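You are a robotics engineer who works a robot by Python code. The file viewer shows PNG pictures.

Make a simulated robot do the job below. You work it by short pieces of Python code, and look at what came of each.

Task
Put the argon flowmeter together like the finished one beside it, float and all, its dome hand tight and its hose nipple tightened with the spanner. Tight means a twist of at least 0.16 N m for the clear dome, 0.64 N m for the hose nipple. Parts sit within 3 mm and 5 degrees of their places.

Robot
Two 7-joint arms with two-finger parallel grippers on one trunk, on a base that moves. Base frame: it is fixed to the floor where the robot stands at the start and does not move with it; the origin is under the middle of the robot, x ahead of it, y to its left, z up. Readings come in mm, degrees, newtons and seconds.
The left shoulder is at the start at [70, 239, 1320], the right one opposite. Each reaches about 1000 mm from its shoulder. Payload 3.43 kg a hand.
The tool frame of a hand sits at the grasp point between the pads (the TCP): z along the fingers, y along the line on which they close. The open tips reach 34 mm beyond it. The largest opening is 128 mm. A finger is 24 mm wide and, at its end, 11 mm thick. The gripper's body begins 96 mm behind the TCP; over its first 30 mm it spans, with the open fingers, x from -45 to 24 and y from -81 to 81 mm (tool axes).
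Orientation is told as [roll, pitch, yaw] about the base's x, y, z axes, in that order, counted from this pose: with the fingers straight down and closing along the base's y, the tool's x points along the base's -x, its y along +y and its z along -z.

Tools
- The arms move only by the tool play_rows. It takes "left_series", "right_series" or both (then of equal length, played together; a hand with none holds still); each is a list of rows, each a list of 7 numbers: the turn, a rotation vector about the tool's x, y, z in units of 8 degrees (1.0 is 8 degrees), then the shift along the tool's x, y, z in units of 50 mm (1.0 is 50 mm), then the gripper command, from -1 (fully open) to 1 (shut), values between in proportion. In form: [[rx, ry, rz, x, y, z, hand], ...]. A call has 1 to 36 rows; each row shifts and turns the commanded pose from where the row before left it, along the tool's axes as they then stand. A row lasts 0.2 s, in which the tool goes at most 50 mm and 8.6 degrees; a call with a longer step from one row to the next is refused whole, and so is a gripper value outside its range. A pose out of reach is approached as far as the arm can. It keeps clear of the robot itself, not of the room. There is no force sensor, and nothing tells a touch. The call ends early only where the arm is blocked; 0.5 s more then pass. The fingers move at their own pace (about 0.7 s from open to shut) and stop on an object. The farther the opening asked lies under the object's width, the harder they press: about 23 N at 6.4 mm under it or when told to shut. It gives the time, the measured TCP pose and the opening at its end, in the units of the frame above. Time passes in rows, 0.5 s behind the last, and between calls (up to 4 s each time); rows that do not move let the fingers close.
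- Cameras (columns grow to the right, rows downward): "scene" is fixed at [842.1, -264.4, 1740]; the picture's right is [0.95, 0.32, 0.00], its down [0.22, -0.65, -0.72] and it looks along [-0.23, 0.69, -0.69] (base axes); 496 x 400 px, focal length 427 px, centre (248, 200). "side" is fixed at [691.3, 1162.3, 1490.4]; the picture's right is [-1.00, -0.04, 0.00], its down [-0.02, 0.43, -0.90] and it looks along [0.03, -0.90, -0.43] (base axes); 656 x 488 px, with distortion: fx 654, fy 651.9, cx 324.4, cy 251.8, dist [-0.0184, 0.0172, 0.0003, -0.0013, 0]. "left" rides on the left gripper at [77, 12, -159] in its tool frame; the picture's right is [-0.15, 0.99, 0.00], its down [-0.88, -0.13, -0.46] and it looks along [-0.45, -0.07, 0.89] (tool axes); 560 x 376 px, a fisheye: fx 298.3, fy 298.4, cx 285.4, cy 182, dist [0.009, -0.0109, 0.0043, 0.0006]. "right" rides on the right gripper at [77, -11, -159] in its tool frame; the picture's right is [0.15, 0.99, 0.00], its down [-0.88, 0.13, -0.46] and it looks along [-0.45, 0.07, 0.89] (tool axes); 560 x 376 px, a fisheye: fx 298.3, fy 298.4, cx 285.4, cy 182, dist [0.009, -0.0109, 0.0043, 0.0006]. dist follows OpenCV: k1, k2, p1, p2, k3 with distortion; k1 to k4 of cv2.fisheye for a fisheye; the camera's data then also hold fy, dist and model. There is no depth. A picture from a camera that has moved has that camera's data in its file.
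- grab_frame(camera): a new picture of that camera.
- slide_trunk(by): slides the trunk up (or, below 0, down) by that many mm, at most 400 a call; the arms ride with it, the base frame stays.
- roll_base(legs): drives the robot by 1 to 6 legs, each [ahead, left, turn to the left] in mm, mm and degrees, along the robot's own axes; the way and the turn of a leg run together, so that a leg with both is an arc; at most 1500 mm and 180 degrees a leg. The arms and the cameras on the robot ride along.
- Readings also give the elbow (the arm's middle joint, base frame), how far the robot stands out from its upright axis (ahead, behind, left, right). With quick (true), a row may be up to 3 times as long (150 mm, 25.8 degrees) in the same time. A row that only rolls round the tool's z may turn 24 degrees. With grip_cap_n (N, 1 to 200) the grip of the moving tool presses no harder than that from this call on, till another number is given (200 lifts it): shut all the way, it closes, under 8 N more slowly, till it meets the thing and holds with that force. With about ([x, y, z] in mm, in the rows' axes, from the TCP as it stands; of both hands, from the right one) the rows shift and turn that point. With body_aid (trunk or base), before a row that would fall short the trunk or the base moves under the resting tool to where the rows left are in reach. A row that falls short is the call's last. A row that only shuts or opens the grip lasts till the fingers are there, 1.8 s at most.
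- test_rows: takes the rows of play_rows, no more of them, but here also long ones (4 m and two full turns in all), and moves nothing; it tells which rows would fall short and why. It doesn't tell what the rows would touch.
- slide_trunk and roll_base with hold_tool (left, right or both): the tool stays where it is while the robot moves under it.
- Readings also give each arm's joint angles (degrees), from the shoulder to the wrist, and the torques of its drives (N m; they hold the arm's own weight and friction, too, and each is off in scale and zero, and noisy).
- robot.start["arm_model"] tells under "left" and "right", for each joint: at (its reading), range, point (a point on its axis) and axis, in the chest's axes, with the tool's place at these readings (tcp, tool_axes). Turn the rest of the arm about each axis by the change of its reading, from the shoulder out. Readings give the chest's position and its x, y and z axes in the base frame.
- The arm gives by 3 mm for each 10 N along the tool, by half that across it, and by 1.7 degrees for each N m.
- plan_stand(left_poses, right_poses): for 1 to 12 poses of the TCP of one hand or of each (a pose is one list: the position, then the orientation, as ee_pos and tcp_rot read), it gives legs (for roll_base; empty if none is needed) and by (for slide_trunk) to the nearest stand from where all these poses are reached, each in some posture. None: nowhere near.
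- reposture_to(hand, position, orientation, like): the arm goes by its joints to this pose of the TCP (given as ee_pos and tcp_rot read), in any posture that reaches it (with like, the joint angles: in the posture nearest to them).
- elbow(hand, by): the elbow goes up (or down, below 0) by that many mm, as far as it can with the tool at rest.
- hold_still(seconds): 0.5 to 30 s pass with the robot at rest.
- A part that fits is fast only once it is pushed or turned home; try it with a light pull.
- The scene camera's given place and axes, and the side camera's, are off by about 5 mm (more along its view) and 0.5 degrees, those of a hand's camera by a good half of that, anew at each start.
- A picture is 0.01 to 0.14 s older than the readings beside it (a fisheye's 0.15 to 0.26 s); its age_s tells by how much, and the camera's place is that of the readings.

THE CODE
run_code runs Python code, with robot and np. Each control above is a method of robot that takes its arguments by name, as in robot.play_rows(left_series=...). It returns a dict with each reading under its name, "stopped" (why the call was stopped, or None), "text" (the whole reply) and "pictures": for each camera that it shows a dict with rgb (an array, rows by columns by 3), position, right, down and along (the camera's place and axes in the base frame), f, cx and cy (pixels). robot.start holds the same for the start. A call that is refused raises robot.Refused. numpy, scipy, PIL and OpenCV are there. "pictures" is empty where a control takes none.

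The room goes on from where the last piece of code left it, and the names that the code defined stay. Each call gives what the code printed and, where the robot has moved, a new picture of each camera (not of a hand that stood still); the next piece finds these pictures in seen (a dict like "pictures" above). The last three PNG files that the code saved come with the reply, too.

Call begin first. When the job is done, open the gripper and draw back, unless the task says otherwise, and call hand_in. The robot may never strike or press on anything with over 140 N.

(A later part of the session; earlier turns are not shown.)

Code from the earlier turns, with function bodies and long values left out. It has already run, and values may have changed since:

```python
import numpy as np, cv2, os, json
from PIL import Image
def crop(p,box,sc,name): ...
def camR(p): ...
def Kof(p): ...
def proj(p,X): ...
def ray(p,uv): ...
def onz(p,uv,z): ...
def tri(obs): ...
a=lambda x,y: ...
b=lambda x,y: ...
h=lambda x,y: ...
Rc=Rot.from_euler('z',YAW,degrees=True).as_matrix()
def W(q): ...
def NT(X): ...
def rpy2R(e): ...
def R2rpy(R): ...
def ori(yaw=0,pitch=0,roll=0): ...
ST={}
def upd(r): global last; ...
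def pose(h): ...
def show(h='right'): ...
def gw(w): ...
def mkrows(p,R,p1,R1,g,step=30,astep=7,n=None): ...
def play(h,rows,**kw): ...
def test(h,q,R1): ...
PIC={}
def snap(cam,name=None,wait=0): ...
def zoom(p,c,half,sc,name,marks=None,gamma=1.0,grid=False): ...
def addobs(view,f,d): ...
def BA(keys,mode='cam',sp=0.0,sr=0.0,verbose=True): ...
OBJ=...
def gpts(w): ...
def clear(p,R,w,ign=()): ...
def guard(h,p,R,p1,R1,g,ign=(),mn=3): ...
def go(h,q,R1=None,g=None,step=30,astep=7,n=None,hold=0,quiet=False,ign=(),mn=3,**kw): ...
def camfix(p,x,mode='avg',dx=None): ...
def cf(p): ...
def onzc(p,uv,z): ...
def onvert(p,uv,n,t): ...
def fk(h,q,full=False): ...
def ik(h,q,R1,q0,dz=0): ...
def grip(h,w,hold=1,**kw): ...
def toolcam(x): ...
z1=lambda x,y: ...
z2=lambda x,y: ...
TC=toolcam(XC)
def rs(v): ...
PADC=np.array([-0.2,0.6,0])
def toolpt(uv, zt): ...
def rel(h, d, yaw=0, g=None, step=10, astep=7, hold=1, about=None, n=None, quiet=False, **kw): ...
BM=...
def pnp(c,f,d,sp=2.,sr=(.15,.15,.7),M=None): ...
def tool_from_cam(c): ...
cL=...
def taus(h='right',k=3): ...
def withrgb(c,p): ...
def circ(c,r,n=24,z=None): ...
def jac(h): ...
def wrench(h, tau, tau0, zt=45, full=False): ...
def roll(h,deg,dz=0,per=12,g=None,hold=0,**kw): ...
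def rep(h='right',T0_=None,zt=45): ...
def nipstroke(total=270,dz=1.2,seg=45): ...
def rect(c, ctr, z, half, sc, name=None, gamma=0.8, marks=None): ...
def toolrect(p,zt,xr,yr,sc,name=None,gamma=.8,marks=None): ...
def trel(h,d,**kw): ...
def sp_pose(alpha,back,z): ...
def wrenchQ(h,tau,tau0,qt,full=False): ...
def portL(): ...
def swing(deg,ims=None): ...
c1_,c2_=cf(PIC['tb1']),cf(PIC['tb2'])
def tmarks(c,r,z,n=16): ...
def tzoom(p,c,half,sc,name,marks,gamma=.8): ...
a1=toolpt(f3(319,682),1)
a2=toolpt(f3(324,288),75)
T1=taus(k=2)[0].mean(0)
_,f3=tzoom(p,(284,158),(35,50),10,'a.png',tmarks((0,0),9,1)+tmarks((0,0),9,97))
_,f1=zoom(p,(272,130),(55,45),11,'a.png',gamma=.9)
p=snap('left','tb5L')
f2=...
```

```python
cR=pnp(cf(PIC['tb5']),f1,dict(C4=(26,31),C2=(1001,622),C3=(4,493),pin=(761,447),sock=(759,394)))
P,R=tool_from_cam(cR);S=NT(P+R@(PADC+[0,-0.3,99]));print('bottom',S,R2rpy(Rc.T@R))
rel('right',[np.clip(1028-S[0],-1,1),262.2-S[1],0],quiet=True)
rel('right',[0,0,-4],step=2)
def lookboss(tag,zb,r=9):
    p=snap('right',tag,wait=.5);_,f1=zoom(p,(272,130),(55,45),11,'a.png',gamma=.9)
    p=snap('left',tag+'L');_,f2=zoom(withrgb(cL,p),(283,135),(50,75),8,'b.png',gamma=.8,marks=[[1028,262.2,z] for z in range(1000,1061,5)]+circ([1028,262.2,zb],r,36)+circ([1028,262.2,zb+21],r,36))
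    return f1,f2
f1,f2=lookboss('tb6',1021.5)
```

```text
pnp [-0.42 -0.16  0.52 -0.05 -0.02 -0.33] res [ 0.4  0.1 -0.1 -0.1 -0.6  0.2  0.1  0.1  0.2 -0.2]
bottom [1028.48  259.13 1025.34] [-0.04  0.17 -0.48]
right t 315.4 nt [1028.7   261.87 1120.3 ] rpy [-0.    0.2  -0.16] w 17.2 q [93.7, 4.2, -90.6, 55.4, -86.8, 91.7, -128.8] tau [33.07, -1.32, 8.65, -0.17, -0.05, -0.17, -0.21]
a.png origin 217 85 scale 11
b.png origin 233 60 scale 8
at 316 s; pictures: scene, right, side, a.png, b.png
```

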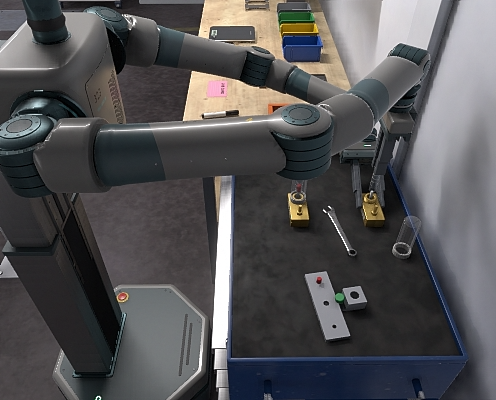

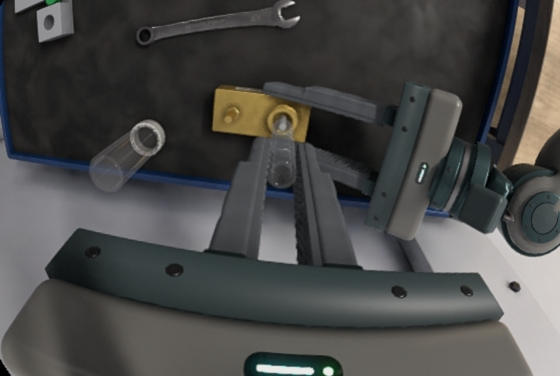

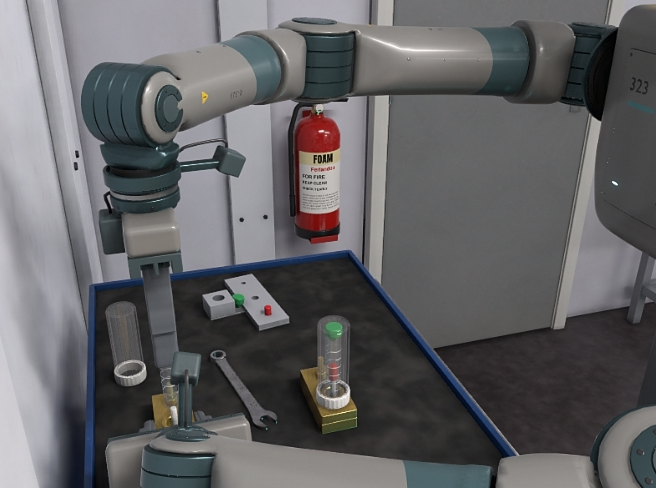

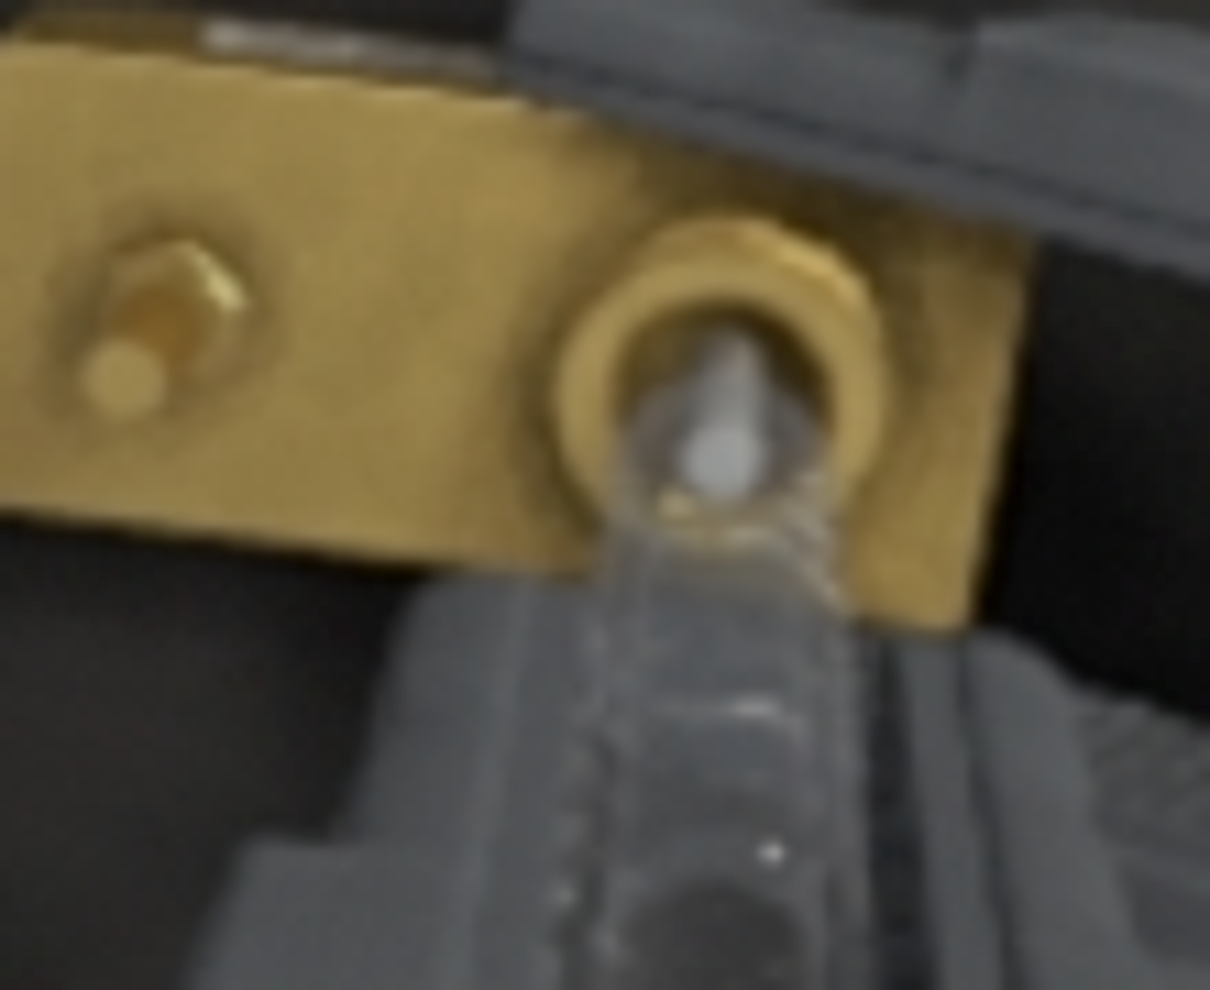

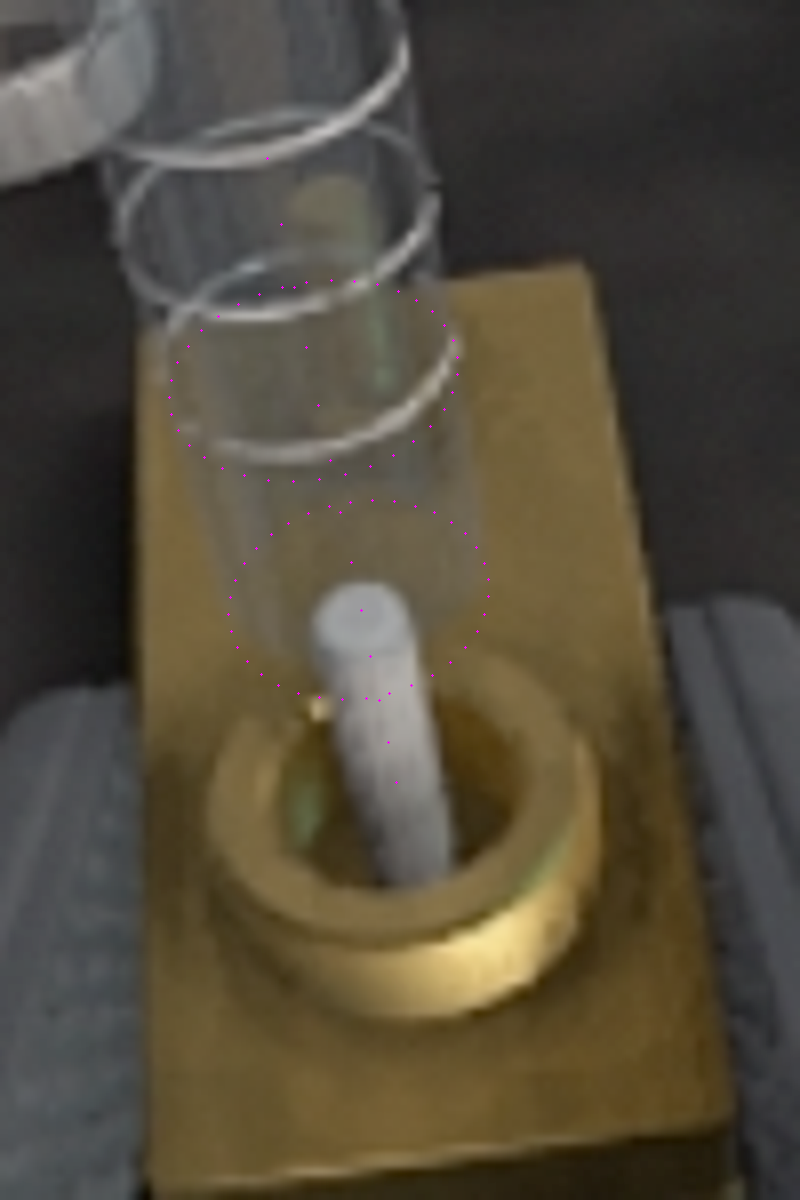

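```python
rel('right',[0,0,-3],step=2,quiet=True);T1=taus(k=2)[0].mean(0)
rel('right',[0,0,-6],step=2,quiet=True);rep(T0_=T1,zt=97)
rel('right',[0,0,-11],step=3,quiet=True);rep(T0_=T1,zt=97)
f1,f2=lookboss('tb7',1003.5)
```

```text
p [1029.9  260.8 1110.5] rpy [-0.   0.2 -0.2] q7 -128.8 w 17.2 tau [32.18 -0.49  8.21  0.12 -0.04 -0.33 -0.26] F [ 0.61  0.12 -0.97  0.05]
p [1028.6  262.1 1100.8] rpy [-0.   0.2 -0.2] q7 -128.7 w 17.2 tau [32.48 -0.05  8.36  0.46 -0.05 -0.35 -0.22] F [ 0.65  0.15 -0.54  0.02]
a.png origin 217 85 scale 11
b.png origin 233 60 scale 8
at 320 s; pictures: scene, right, side, a.png, b.png
```

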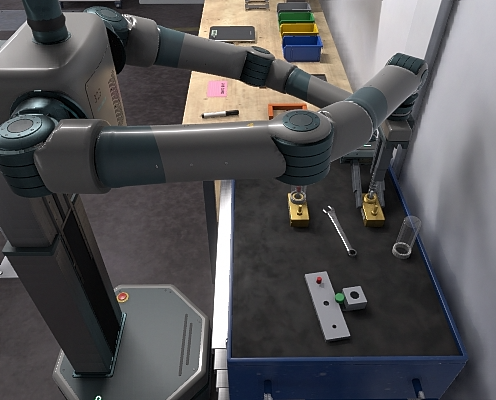

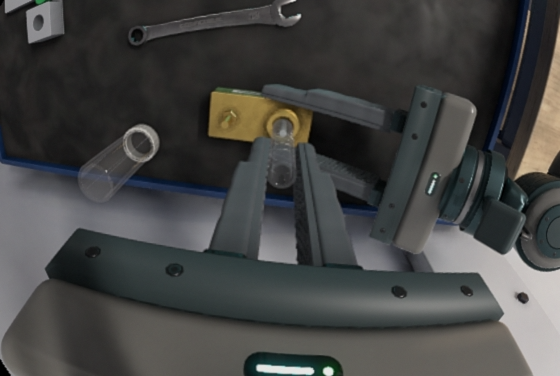

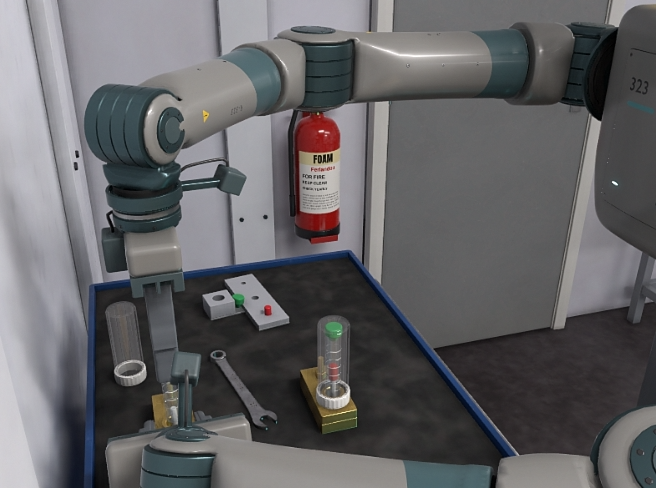

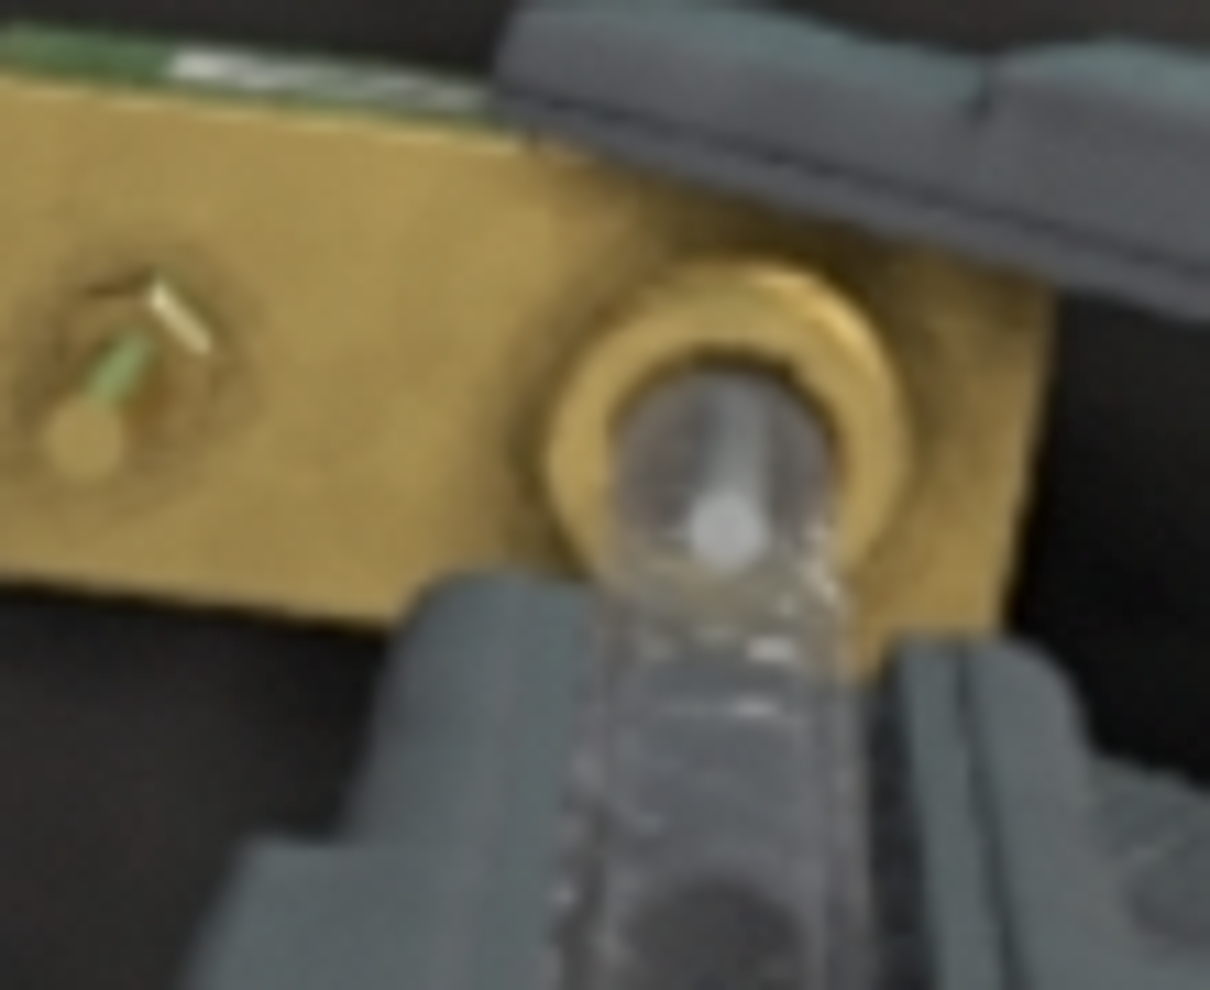

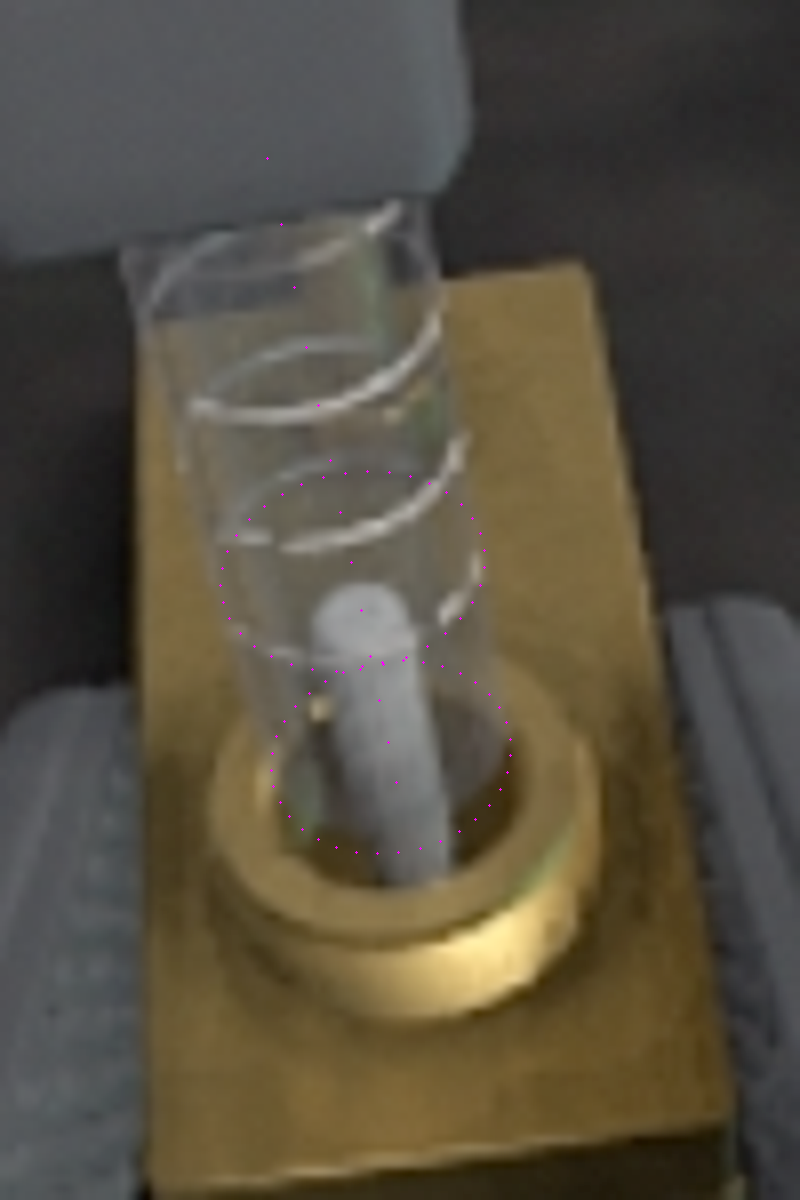

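```python
rel('right',[-0.4,0.2,0],quiet=True,hold=0)
for i in range(14):
    rel('right',[0,0,-2],step=1,quiet=True);rep(T0_=T1,zt=97)
    if wrench('right',ST['right_joint torques'],T1,97)[2]<-6: break
f1,f2=lookboss('tb8',987)
```

```text
p [1028.   261.6 1099. ] rpy [-0.   0.2 -0.2] q7 -128.5 w 17.2 tau [31.97 -0.7   8.35 -0.37 -0.1  -0.28 -0.21] F [ 0.67 -0.08 -1.01  0.  ]
p [1028.   262.1 1096. ] rpy [-0.   0.2 -0.2] q7 -128.6 w 17.2 tau [32.13 -1.1   8.76 -0.05 -0.04 -0.29 -0.29] F [ 0.52  0.09 -0.47  0.08]
p [1027.7  261.7 1094.2] rpy [ 0.   0.1 -0.2] q7 -128.5 w 17.2 tau [32.26 -0.56  8.88  0.31  0.08 -0.19 -0.25] F [ 0.05  0.06 -0.04  0.05]
p [1027.9  262.  1090.8] rpy [ 0.   0.1 -0.2] q7 -128.4 w 17.2 tau [32.02 -0.4   8.68  0.4   0.21 -0.12 -0.31] F [-0.37  0.1  -0.33  0.1 ]
p [1028.2  262.  1090. ] rpy [-0.1  0.1 -0.2] q7 -128.3 w 17.2 tau [31.61 -0.24  8.45  0.07  0.23 -0.08 -0.34] F [-0.45 -0.   -0.91  0.13]
p [1027.1  261.  1088.7] rpy [-0.1  0.1 -0.2] q7 -128.3 w 17.2 tau [32.17 -0.96  8.53  0.31  0.21  0.01 -0.2 ] F [-0.63 -0.16 -0.14 -0.  ]
p [1026.6  261.6 1086.3] rpy [-0.1  0.1 -0.2] q7 -128.2 w 17.2 tau [31.31 -0.21  8.35 -0.01  0.28  0.12 -0.33] F [-0.94 -0.37 -1.02  0.11]
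p [1028.1  262.7 1083.5] rpy [-0.1  0.2 -0.2] q7 -128.5 w 17.2 tau [32.92 -0.45  8.57 -0.28  0.05 -0.26 -0.26] F [0.31 0.09 0.32 0.05]
p [1028.1  262.3 1083.4] rpy [ 0.1  0.3 -0.1] q7 -128.6 w 17.2 tau [30.34 -0.87  7.94 -0.22 -0.07 -0.22 -0.27] F [ 0.47 -0.13 -3.09  0.06]
p [1027.9  262.5 1083.4] rpy [-0.   0.2 -0.1] q7 -128.5 w 17.2 tau [28.53 -0.99  6.95 -0.04  0.11 -0.06 -0.27] F [-0.24 -0.18 -5.7   0.06]
p [1027.8  262.4 1083.4] rpy [ 0.   0.  -0.1] q7 -128.5 w 17.2 tau [25.71 -1.3   5.93  0.41  0.09 -0.16 -0.27] F [-0.03  0.07 -9.91  0.07]
a.png origin 217 85 scale 11
b.png origin 233 60 scale 8
at 329 s; pictures: scene, right, side, a.png, b.png
```

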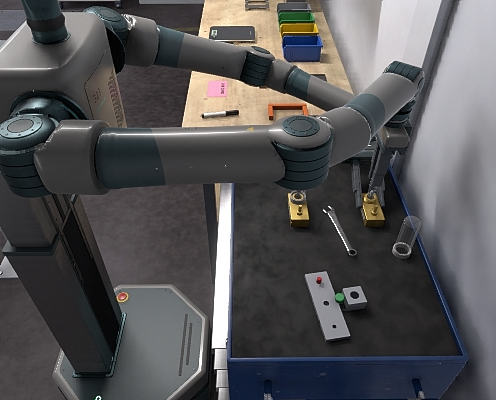

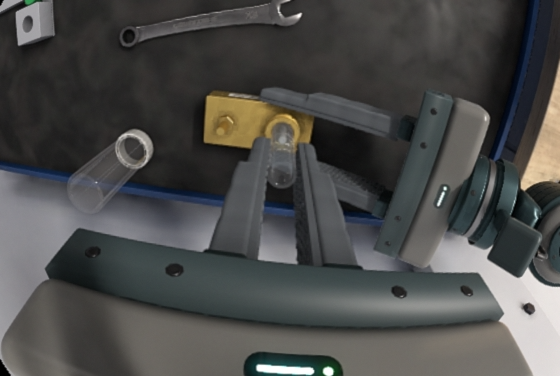

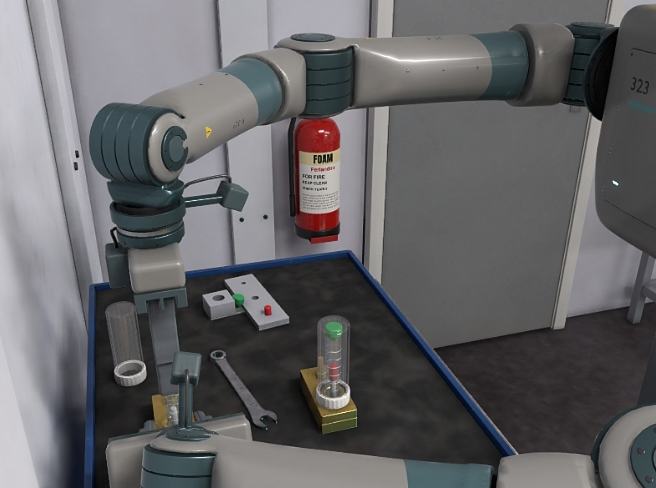

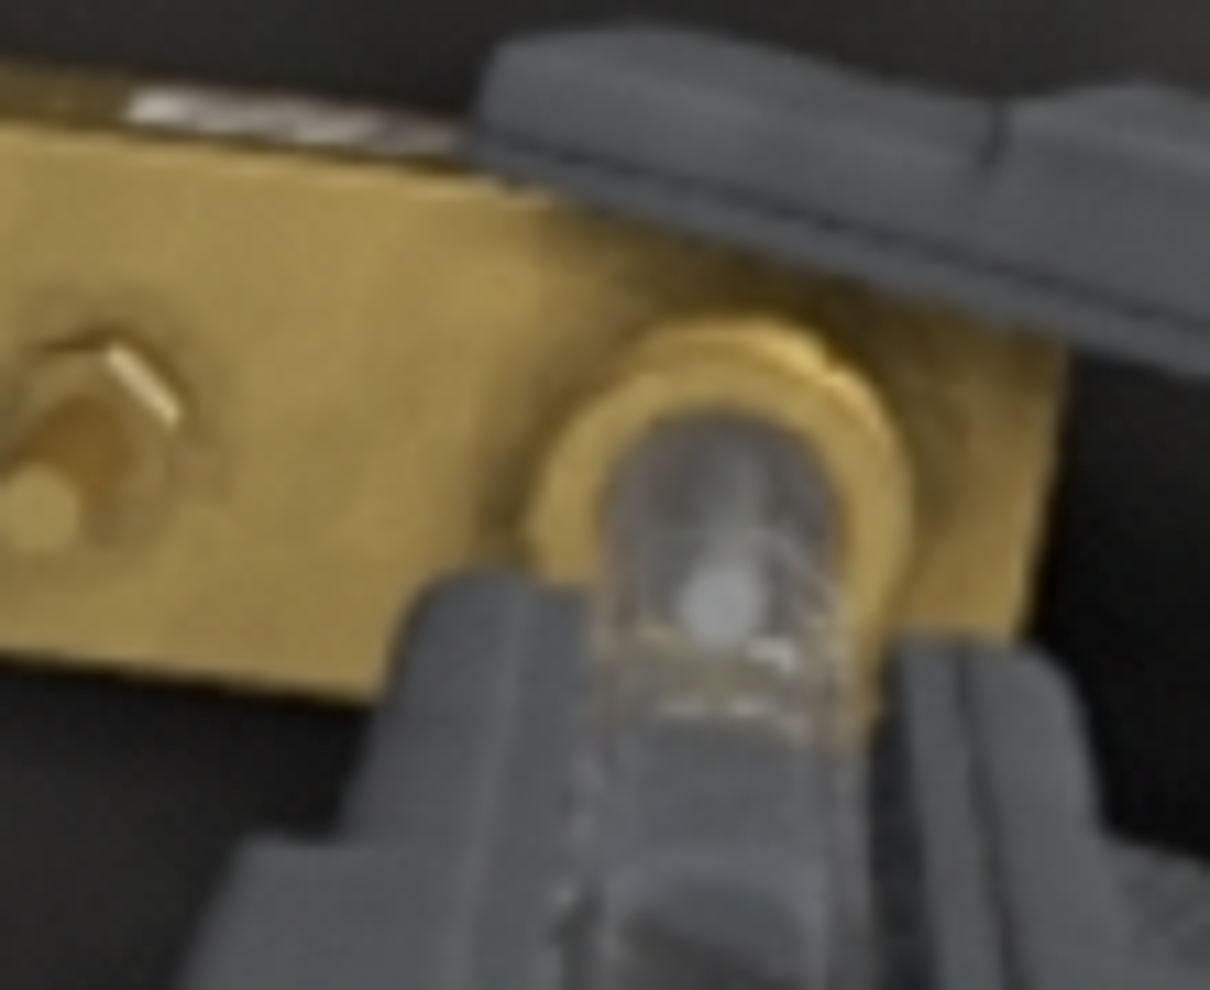

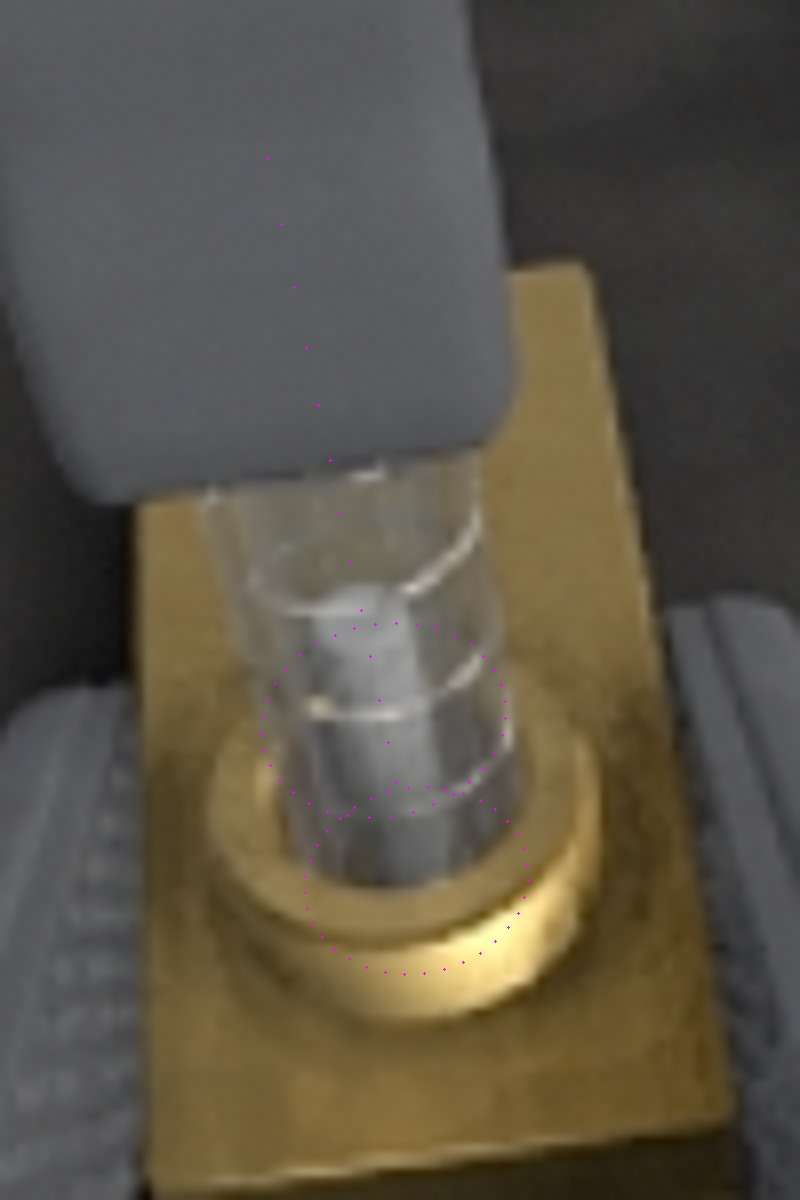

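```python
cF=cf(PIC['fin1']);ff=lambda x,y:(160+(x+.5)/5-.5,67+(y+.5)/5-.5)
FB={}
for k,uv in dict(C4=(235,186),C1=(806,254),C2=(757,436),C3=(249,372)).items(): FB[k]=onzc(cF,ff(*uv),987.5);print(k,FB[k])
ctr=np.mean(list(FB.values()),0);ax=(FB['C1']+FB['C2']-FB['C3']-FB['C4'])/2;print(np.linalg.norm(ax));ax/=np.linalg.norm(ax)
FS=ctr+ax*21.95;FP=ctr-ax*28.05;print(FS,FP)
print('green top',onvert(cF,ff(593,871),*FS[:2]),'nipple top',onvert(cF,ff(322,406),*FP[:2]),'float top',onvert(cF,ff(618,550),*FS[:2]))
mk=[]
for z in(1008,1019.3,1030.6,1041.9,1053.2,1064.5): mk+=circ([FS[0],FS[1],z],9,24)
zoom(cF,[FS[0],FS[1],1045],(45,75),8,'a.png',marks=mk,gamma=.8)
cl=pnp(PIC['L2'],lambda x,y:(x,y),dict(C3=(254.5,93),C4=(304.5,88),port=(281.5,105.5)),sp=2,sr=(.3,.3,.3))
zoom(cl,[FS[0],FS[1],1040],(45,70),8,'b.png',marks=mk,gamma=.8)
```

```text
C4 [818.07 195.67 987.5 ]
C1 [817.17 291.42 987.5 ]
C2 [861.74 291.77 987.5 ]
C3 [861.89 195.87 987.5 ]
95.82848342010007
[839.59 265.63 987.5 ] [839.87 215.63 987.5 ]
green top [ 839.56  266.04 1091.91] nipple top [ 839.92  215.86 1014.78] float top [ 839.57  265.92 1037.3 ]
a.png origin 237 110 scale 8
pnp [-2.31  2.39  2.03  0.05  0.66  0.34] res [-0.   1.1  0.6 -0.9 -0.4 -0.1]
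b.png origin 488 15 scale 8
at 329 s; pictures: a.png, b.png
```

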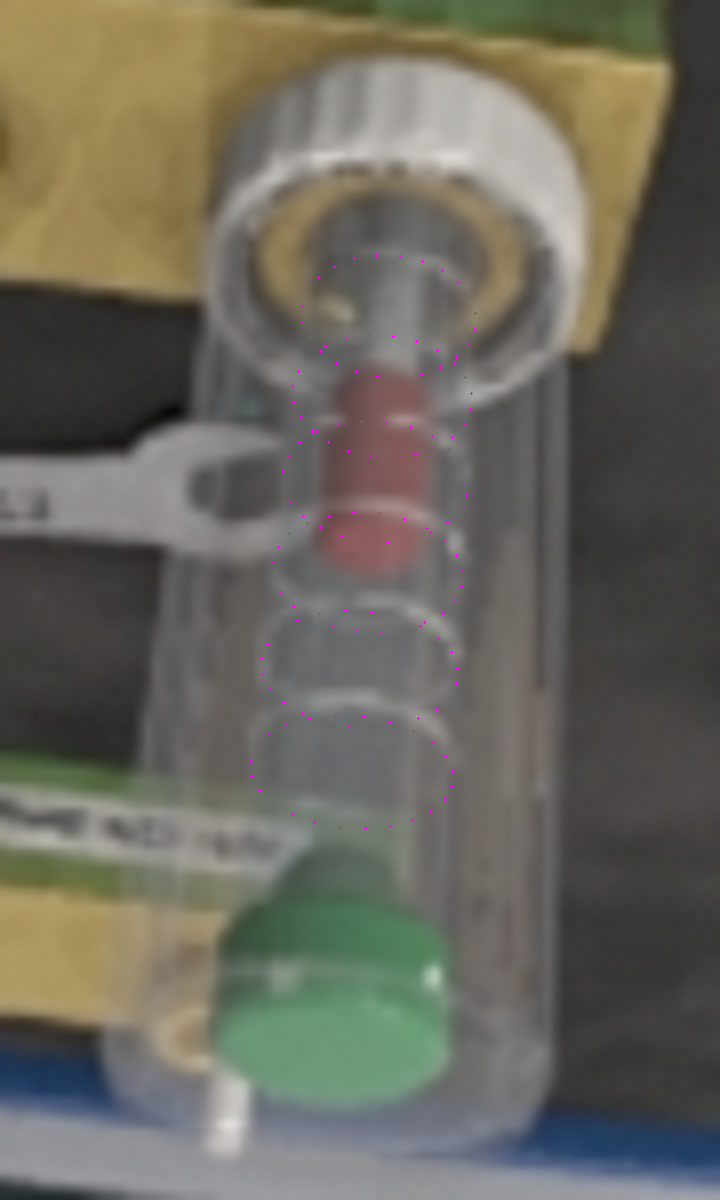

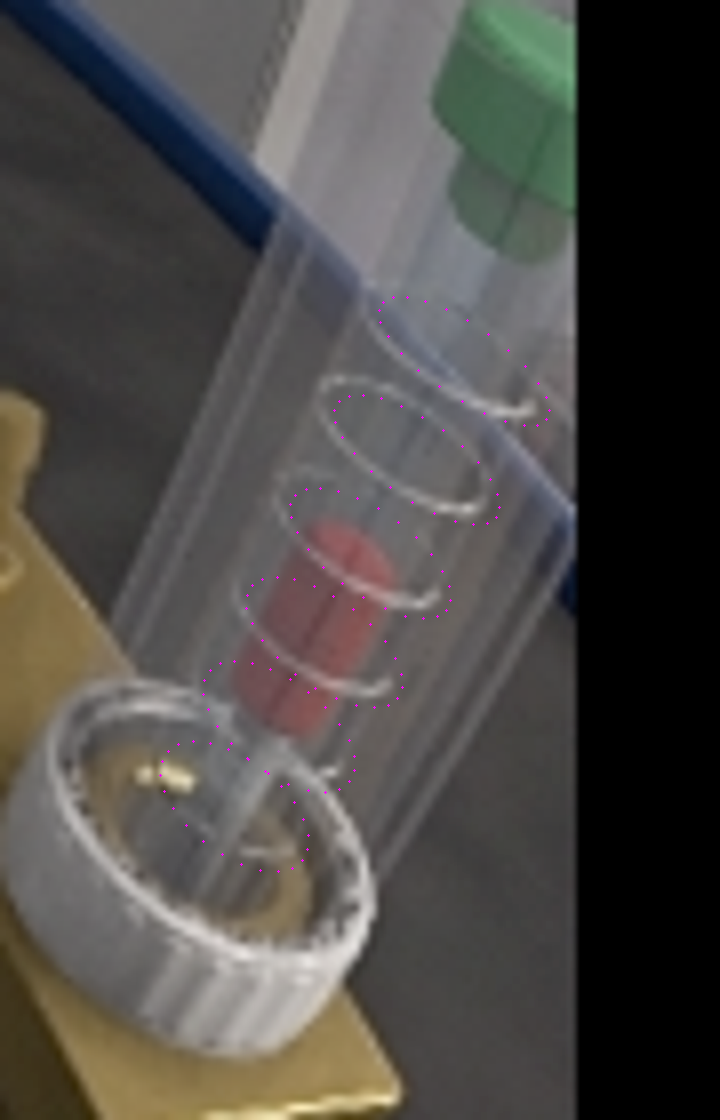

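```python
OBJ['fin']=('c',839.6,265.6,23,1105);OBJ['finbody']=('b',839.7,243.7,25,50,1018)
for d in(3,2,2,2):
    rel('right',[0,0,d],step=1.5,quiet=True);rep(T0_=T1,zt=97)
for d in(3,2,2,2,2):
    rel('right',[0,0,-d],step=1.5,quiet=True);rep(T0_=T1,zt=97)
    if wrench('right',ST['right_joint torques'],T1,97)[2]<-13: break
p=snap('left','tb9L');A1,_=zoom(withrgb(cL,p),(283,150),(30,35),10,None,gamma=.8,marks=circ([1028,262.2,1008],9,36))
A0,_=zoom(withrgb(cL,PIC['tb8L']),(283,150),(30,35),10,None,gamma=.8,marks=circ([1028,262.2,1008],9,36))
Image.fromarray(np.hstack([A0,A1])).save('a.png')
```

```text
p [1027.9  262.5 1083.4] rpy [ 0.   0.  -0.1] q7 -128.5 w 17.1 tau [29.02 -0.93  7.67  0.05  0.18  0.03 -0.27] F [-0.58 -0.25 -4.34  0.06]
p [1028.3  262.5 1083.4] rpy [-0.   0.4 -0.1] q7 -128.7 w 17.1 tau [30.99 -1.25  7.68  0.19 -0.14 -0.3  -0.28] F [ 0.74 -0.05 -2.79  0.08]
p [1027.2  261.  1085.2] rpy [-0.   0.2 -0.1] q7 -128.3 w 17.1 tau [33.02 -0.36  8.89  0.57  0.16 -0.13 -0.18] F [-0.27  0.05  0.91 -0.02]
p [1027.5  261.1 1087.6] rpy [-0.   0.1 -0.1] q7 -128.3 w 17.1 tau [33.11 -0.66  9.14 -0.03  0.28  0.13 -0.25] F [-0.98 -0.36  1.68  0.04]
p [1027.7  261.1 1084.7] rpy [-0.   0.1 -0.1] q7 -128.2 w 17.1 tau [31.72 -0.78  8.68  0.82  0.31 -0.05 -0.23] F [-0.78  0.18 -0.54  0.03]
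p [1027.9  261.  1084.2] rpy [ 0.1  0.3 -0.1] q7 -128.6 w 17.1 tau [29.96 -1.18  7.77 -0.24 -0.01 -0.14 -0.26] F [ 0.18 -0.19 -3.53  0.05]
p [1027.7  261.2 1084.2] rpy [-0.   0.1 -0.1] q7 -128.5 w 17.1 tau [27.74 -0.94  7.11  0.34  0.29 -0.11 -0.32] F [-0.57  0.26 -6.43  0.11]
p [1027.9  261.2 1084.2] rpy [-0.   0.2 -0.1] q7 -128.7 w 17.1 tau [25.65 -1.32  5.48 -0.5  -0.21 -0.45 -0.28] F [  1.23   0.15 -10.89   0.07]
p [1027.7  261.2 1084.2] rpy [-0.   0.1 -0.1] q7 -128.6 w 17.4 tau [23.35 -1.6   4.27 -0.02  0.07 -0.29 -0.29] F [  0.3    0.31 -14.22   0.08]
at 336 s; pictures: scene, side, a.png
```

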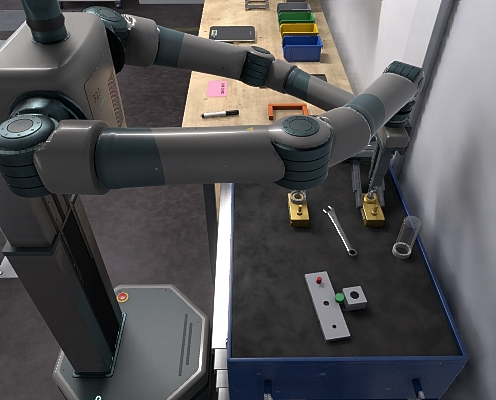

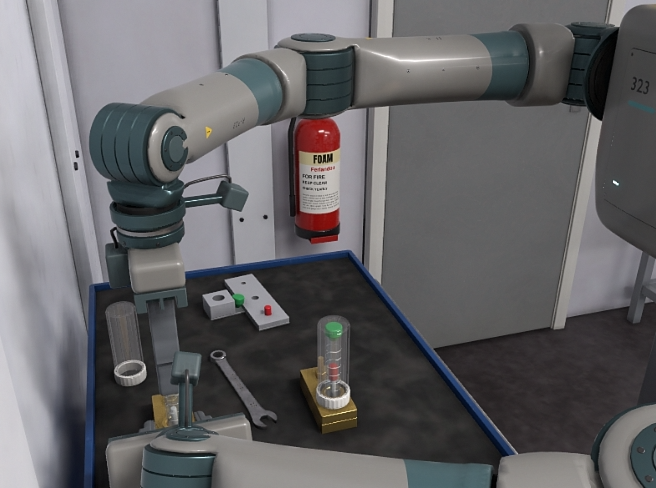

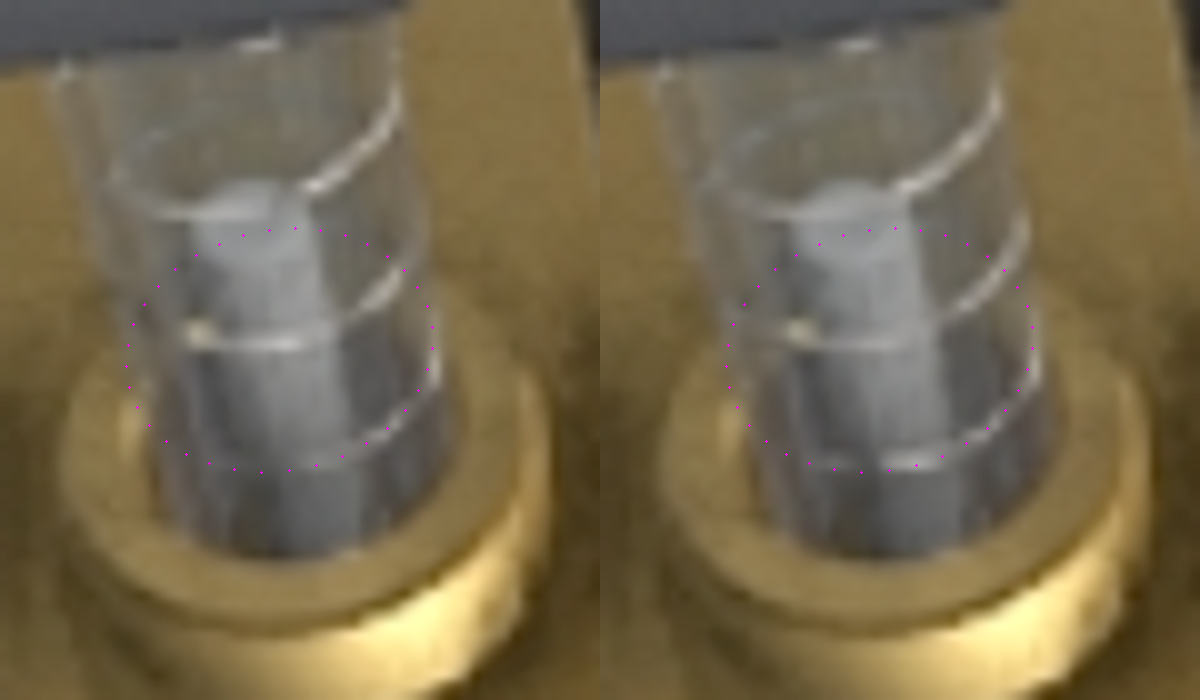

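```python
rel('right',[0,0,7],step=2,quiet=True);rep(T0_=T1,zt=97)
grip('right',34)
rel('right',[0,0,55],step=12,quiet=True)
OBJ['tube']=('c',1028,262,10,1083)
p=snap('right','tb10',wait=.5);_,f1=zoom(p,(284,140),(40,45),11,'a.png',gamma=.9)
p=snap('left','tb10L');zoom(withrgb(cL,p),(270,100),(55,100),6,'b.png',gamma=.8,marks=[[1028,262.2,z] for z in range(1000,1091,5)]+circ([1028,262.2,1082.4],9,36))
go('right',[950,100,1140],ori(0,0),quiet=True)
go('right',[866,19,1100],ori(0,0),g=gw(24),quiet=True)
go('right',[865,19,1030],ori(0,0),hold=1,step=15)
p=snap('right','fl1',wait=.5);_,f2=zoom(p,(284,150),(35,35),12,'c.png',gamma=.9)
```

```text
p [1028.4  261.2 1083.3] rpy [-0.   0.2 -0.1] q7 -128.4 w 16.9 tau [31.64 -0.84  8.08  0.75  0.18 -0.13 -0.26] F [-0.32  0.11 -1.35  0.06]
a.png origin 244 95 scale 11
b.png origin 215 0 scale 6
right t 345.4 nt [ 865.15   19.85 1031.4 ] rpy [ 0.1  -0.1  -0.06] w 24.1 q [85.7, 45.5, -92.5, 108.5, -95.0, 85.4, -116.8] tau [24.39, -0.44, 10.71, 0.87, -0.03, -0.32, -0.22]
  clear 13.0 flo
c.png origin 249 115 scale 12
at 346 s; pictures: scene, right, side, a.png, b.png, c.png
```

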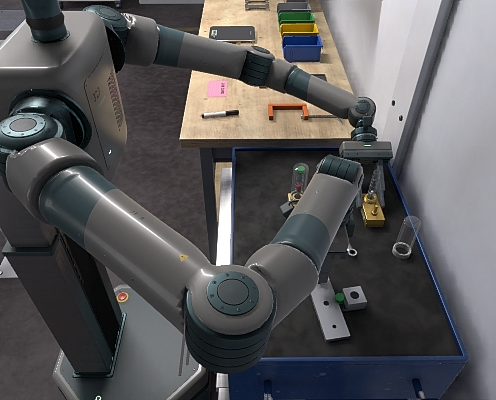

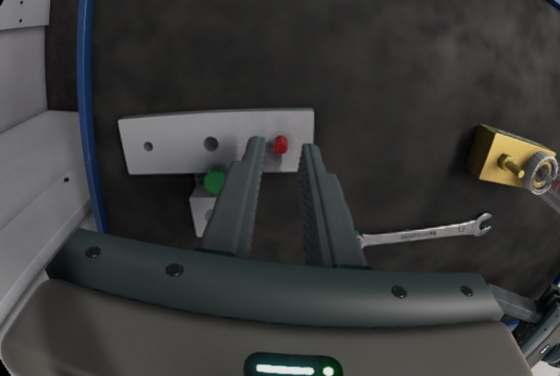

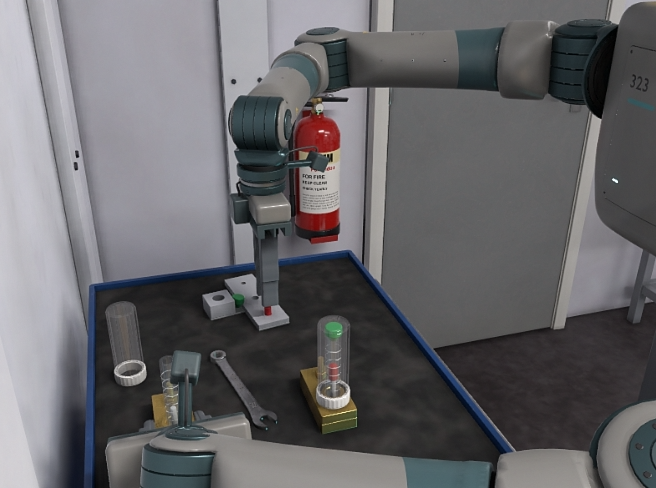

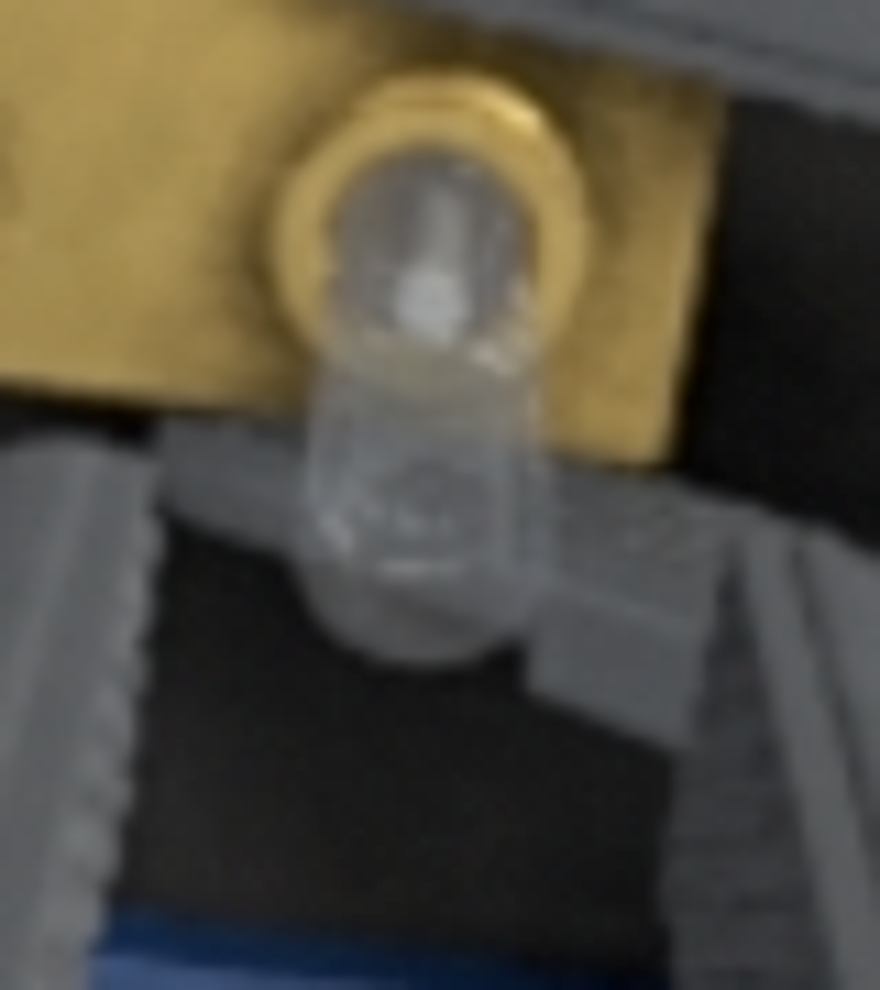

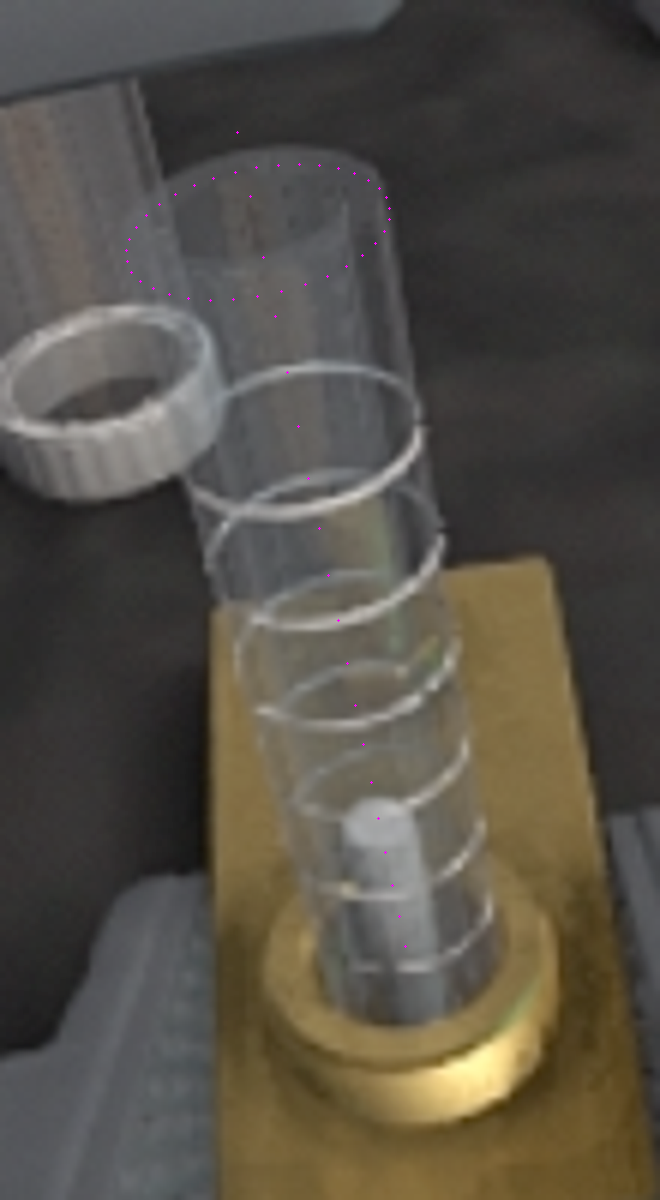

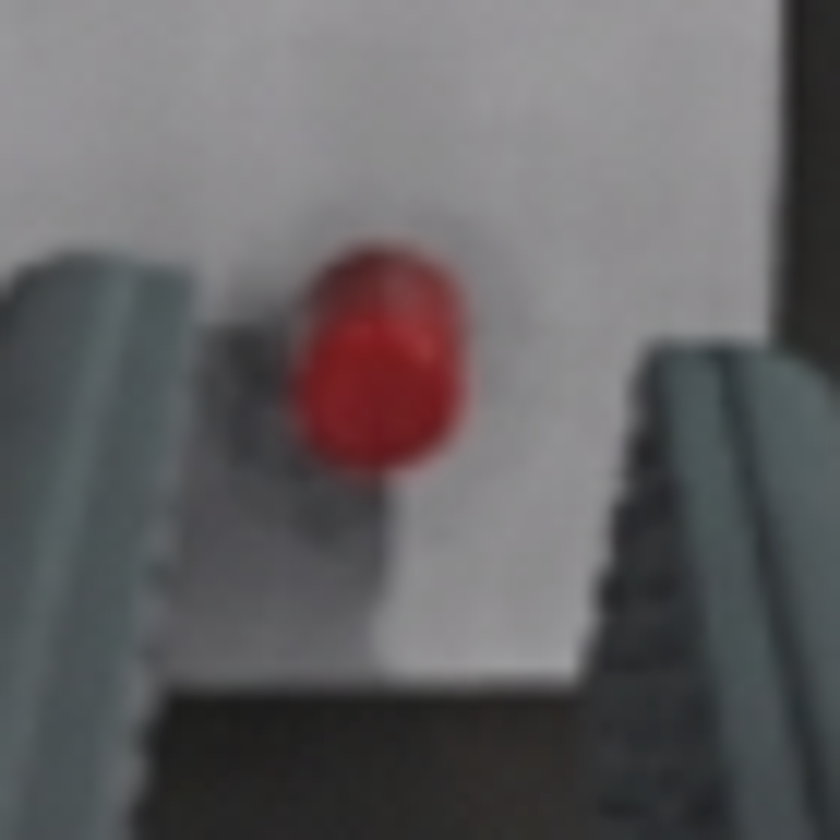

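```python
a1=toolpt(f2(379,394),1031-983);print(a1,'dia',np.linalg.norm(toolpt(f2(296,394),48)-toolpt(f2(464,394),48)))
trel('right',[a1[0],a1[1],0],g=gw(20),quiet=True)
rel('right',[0,0,-22.5],step=6)
p=snap('right','fl2',wait=.5);A0,f2=tzoom(p,(284,152),(25,25),12,None,tmarks((0,0),5,25.5))
grip('right',None,grip_cap_n=6);grip('right',None,grip_cap_n=10);show()
p=snap('right','fl3');A1,_=tzoom(p,(284,152),(25,25),12,None,tmarks((0,0),5,25.5))
rel('right',[0,0,14],step=3,quiet=True,hold=0);rel('right',[0,0,30],step=10)
p=snap('right','fl4',wait=.5);A2,f4=tzoom(p,(284,152),(25,25),12,None,tmarks((0,0),5,25.5)+tmarks((0,0),5,45))
Image.fromarray(np.hstack([A0,A1,A2])).save('a.png')
p=snap('side');zoom(p,(266,285),(25,30),12,'b.png',gamma=.8)
```

```text
[-0.38 -1.53 48.  ] dia 10.303014129103063
right t 347.9 nt [ 867.37   18.64 1007.6 ] rpy [0.1  0.   0.04] w 20.3 q [85.3, 45.5, -94.8, 108.0, -95.9, 83.0, -117.1] tau [24.28, -0.9, 10.34, 0.61, -0.09, -0.31, -0.29]
right t 350.0 nt [ 867.85   18.79 1007.4 ] rpy [ 0.3   0.1  -0.06] w 10.0 q [85.2, 45.4, -94.8, 107.8, -95.8, 83.0, -117.2] tau [24.74, 0.31, 10.06, 0.84, -0.1, -0.13, -0.28]
right t 352.6 nt [ 865.73   18.8  1051.7 ] rpy [ 0.3   0.   -0.06] w 10.0 q [88.7, 45.8, -92.6, 108.8, -92.2, 86.6, -117.0] tau [24.95, -1.24, 10.99, 0.67, 0.1, -0.1, -0.21]
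b.png origin 241 255 scale 12
at 353 s; pictures: scene, right, side, a.png, b.png
```

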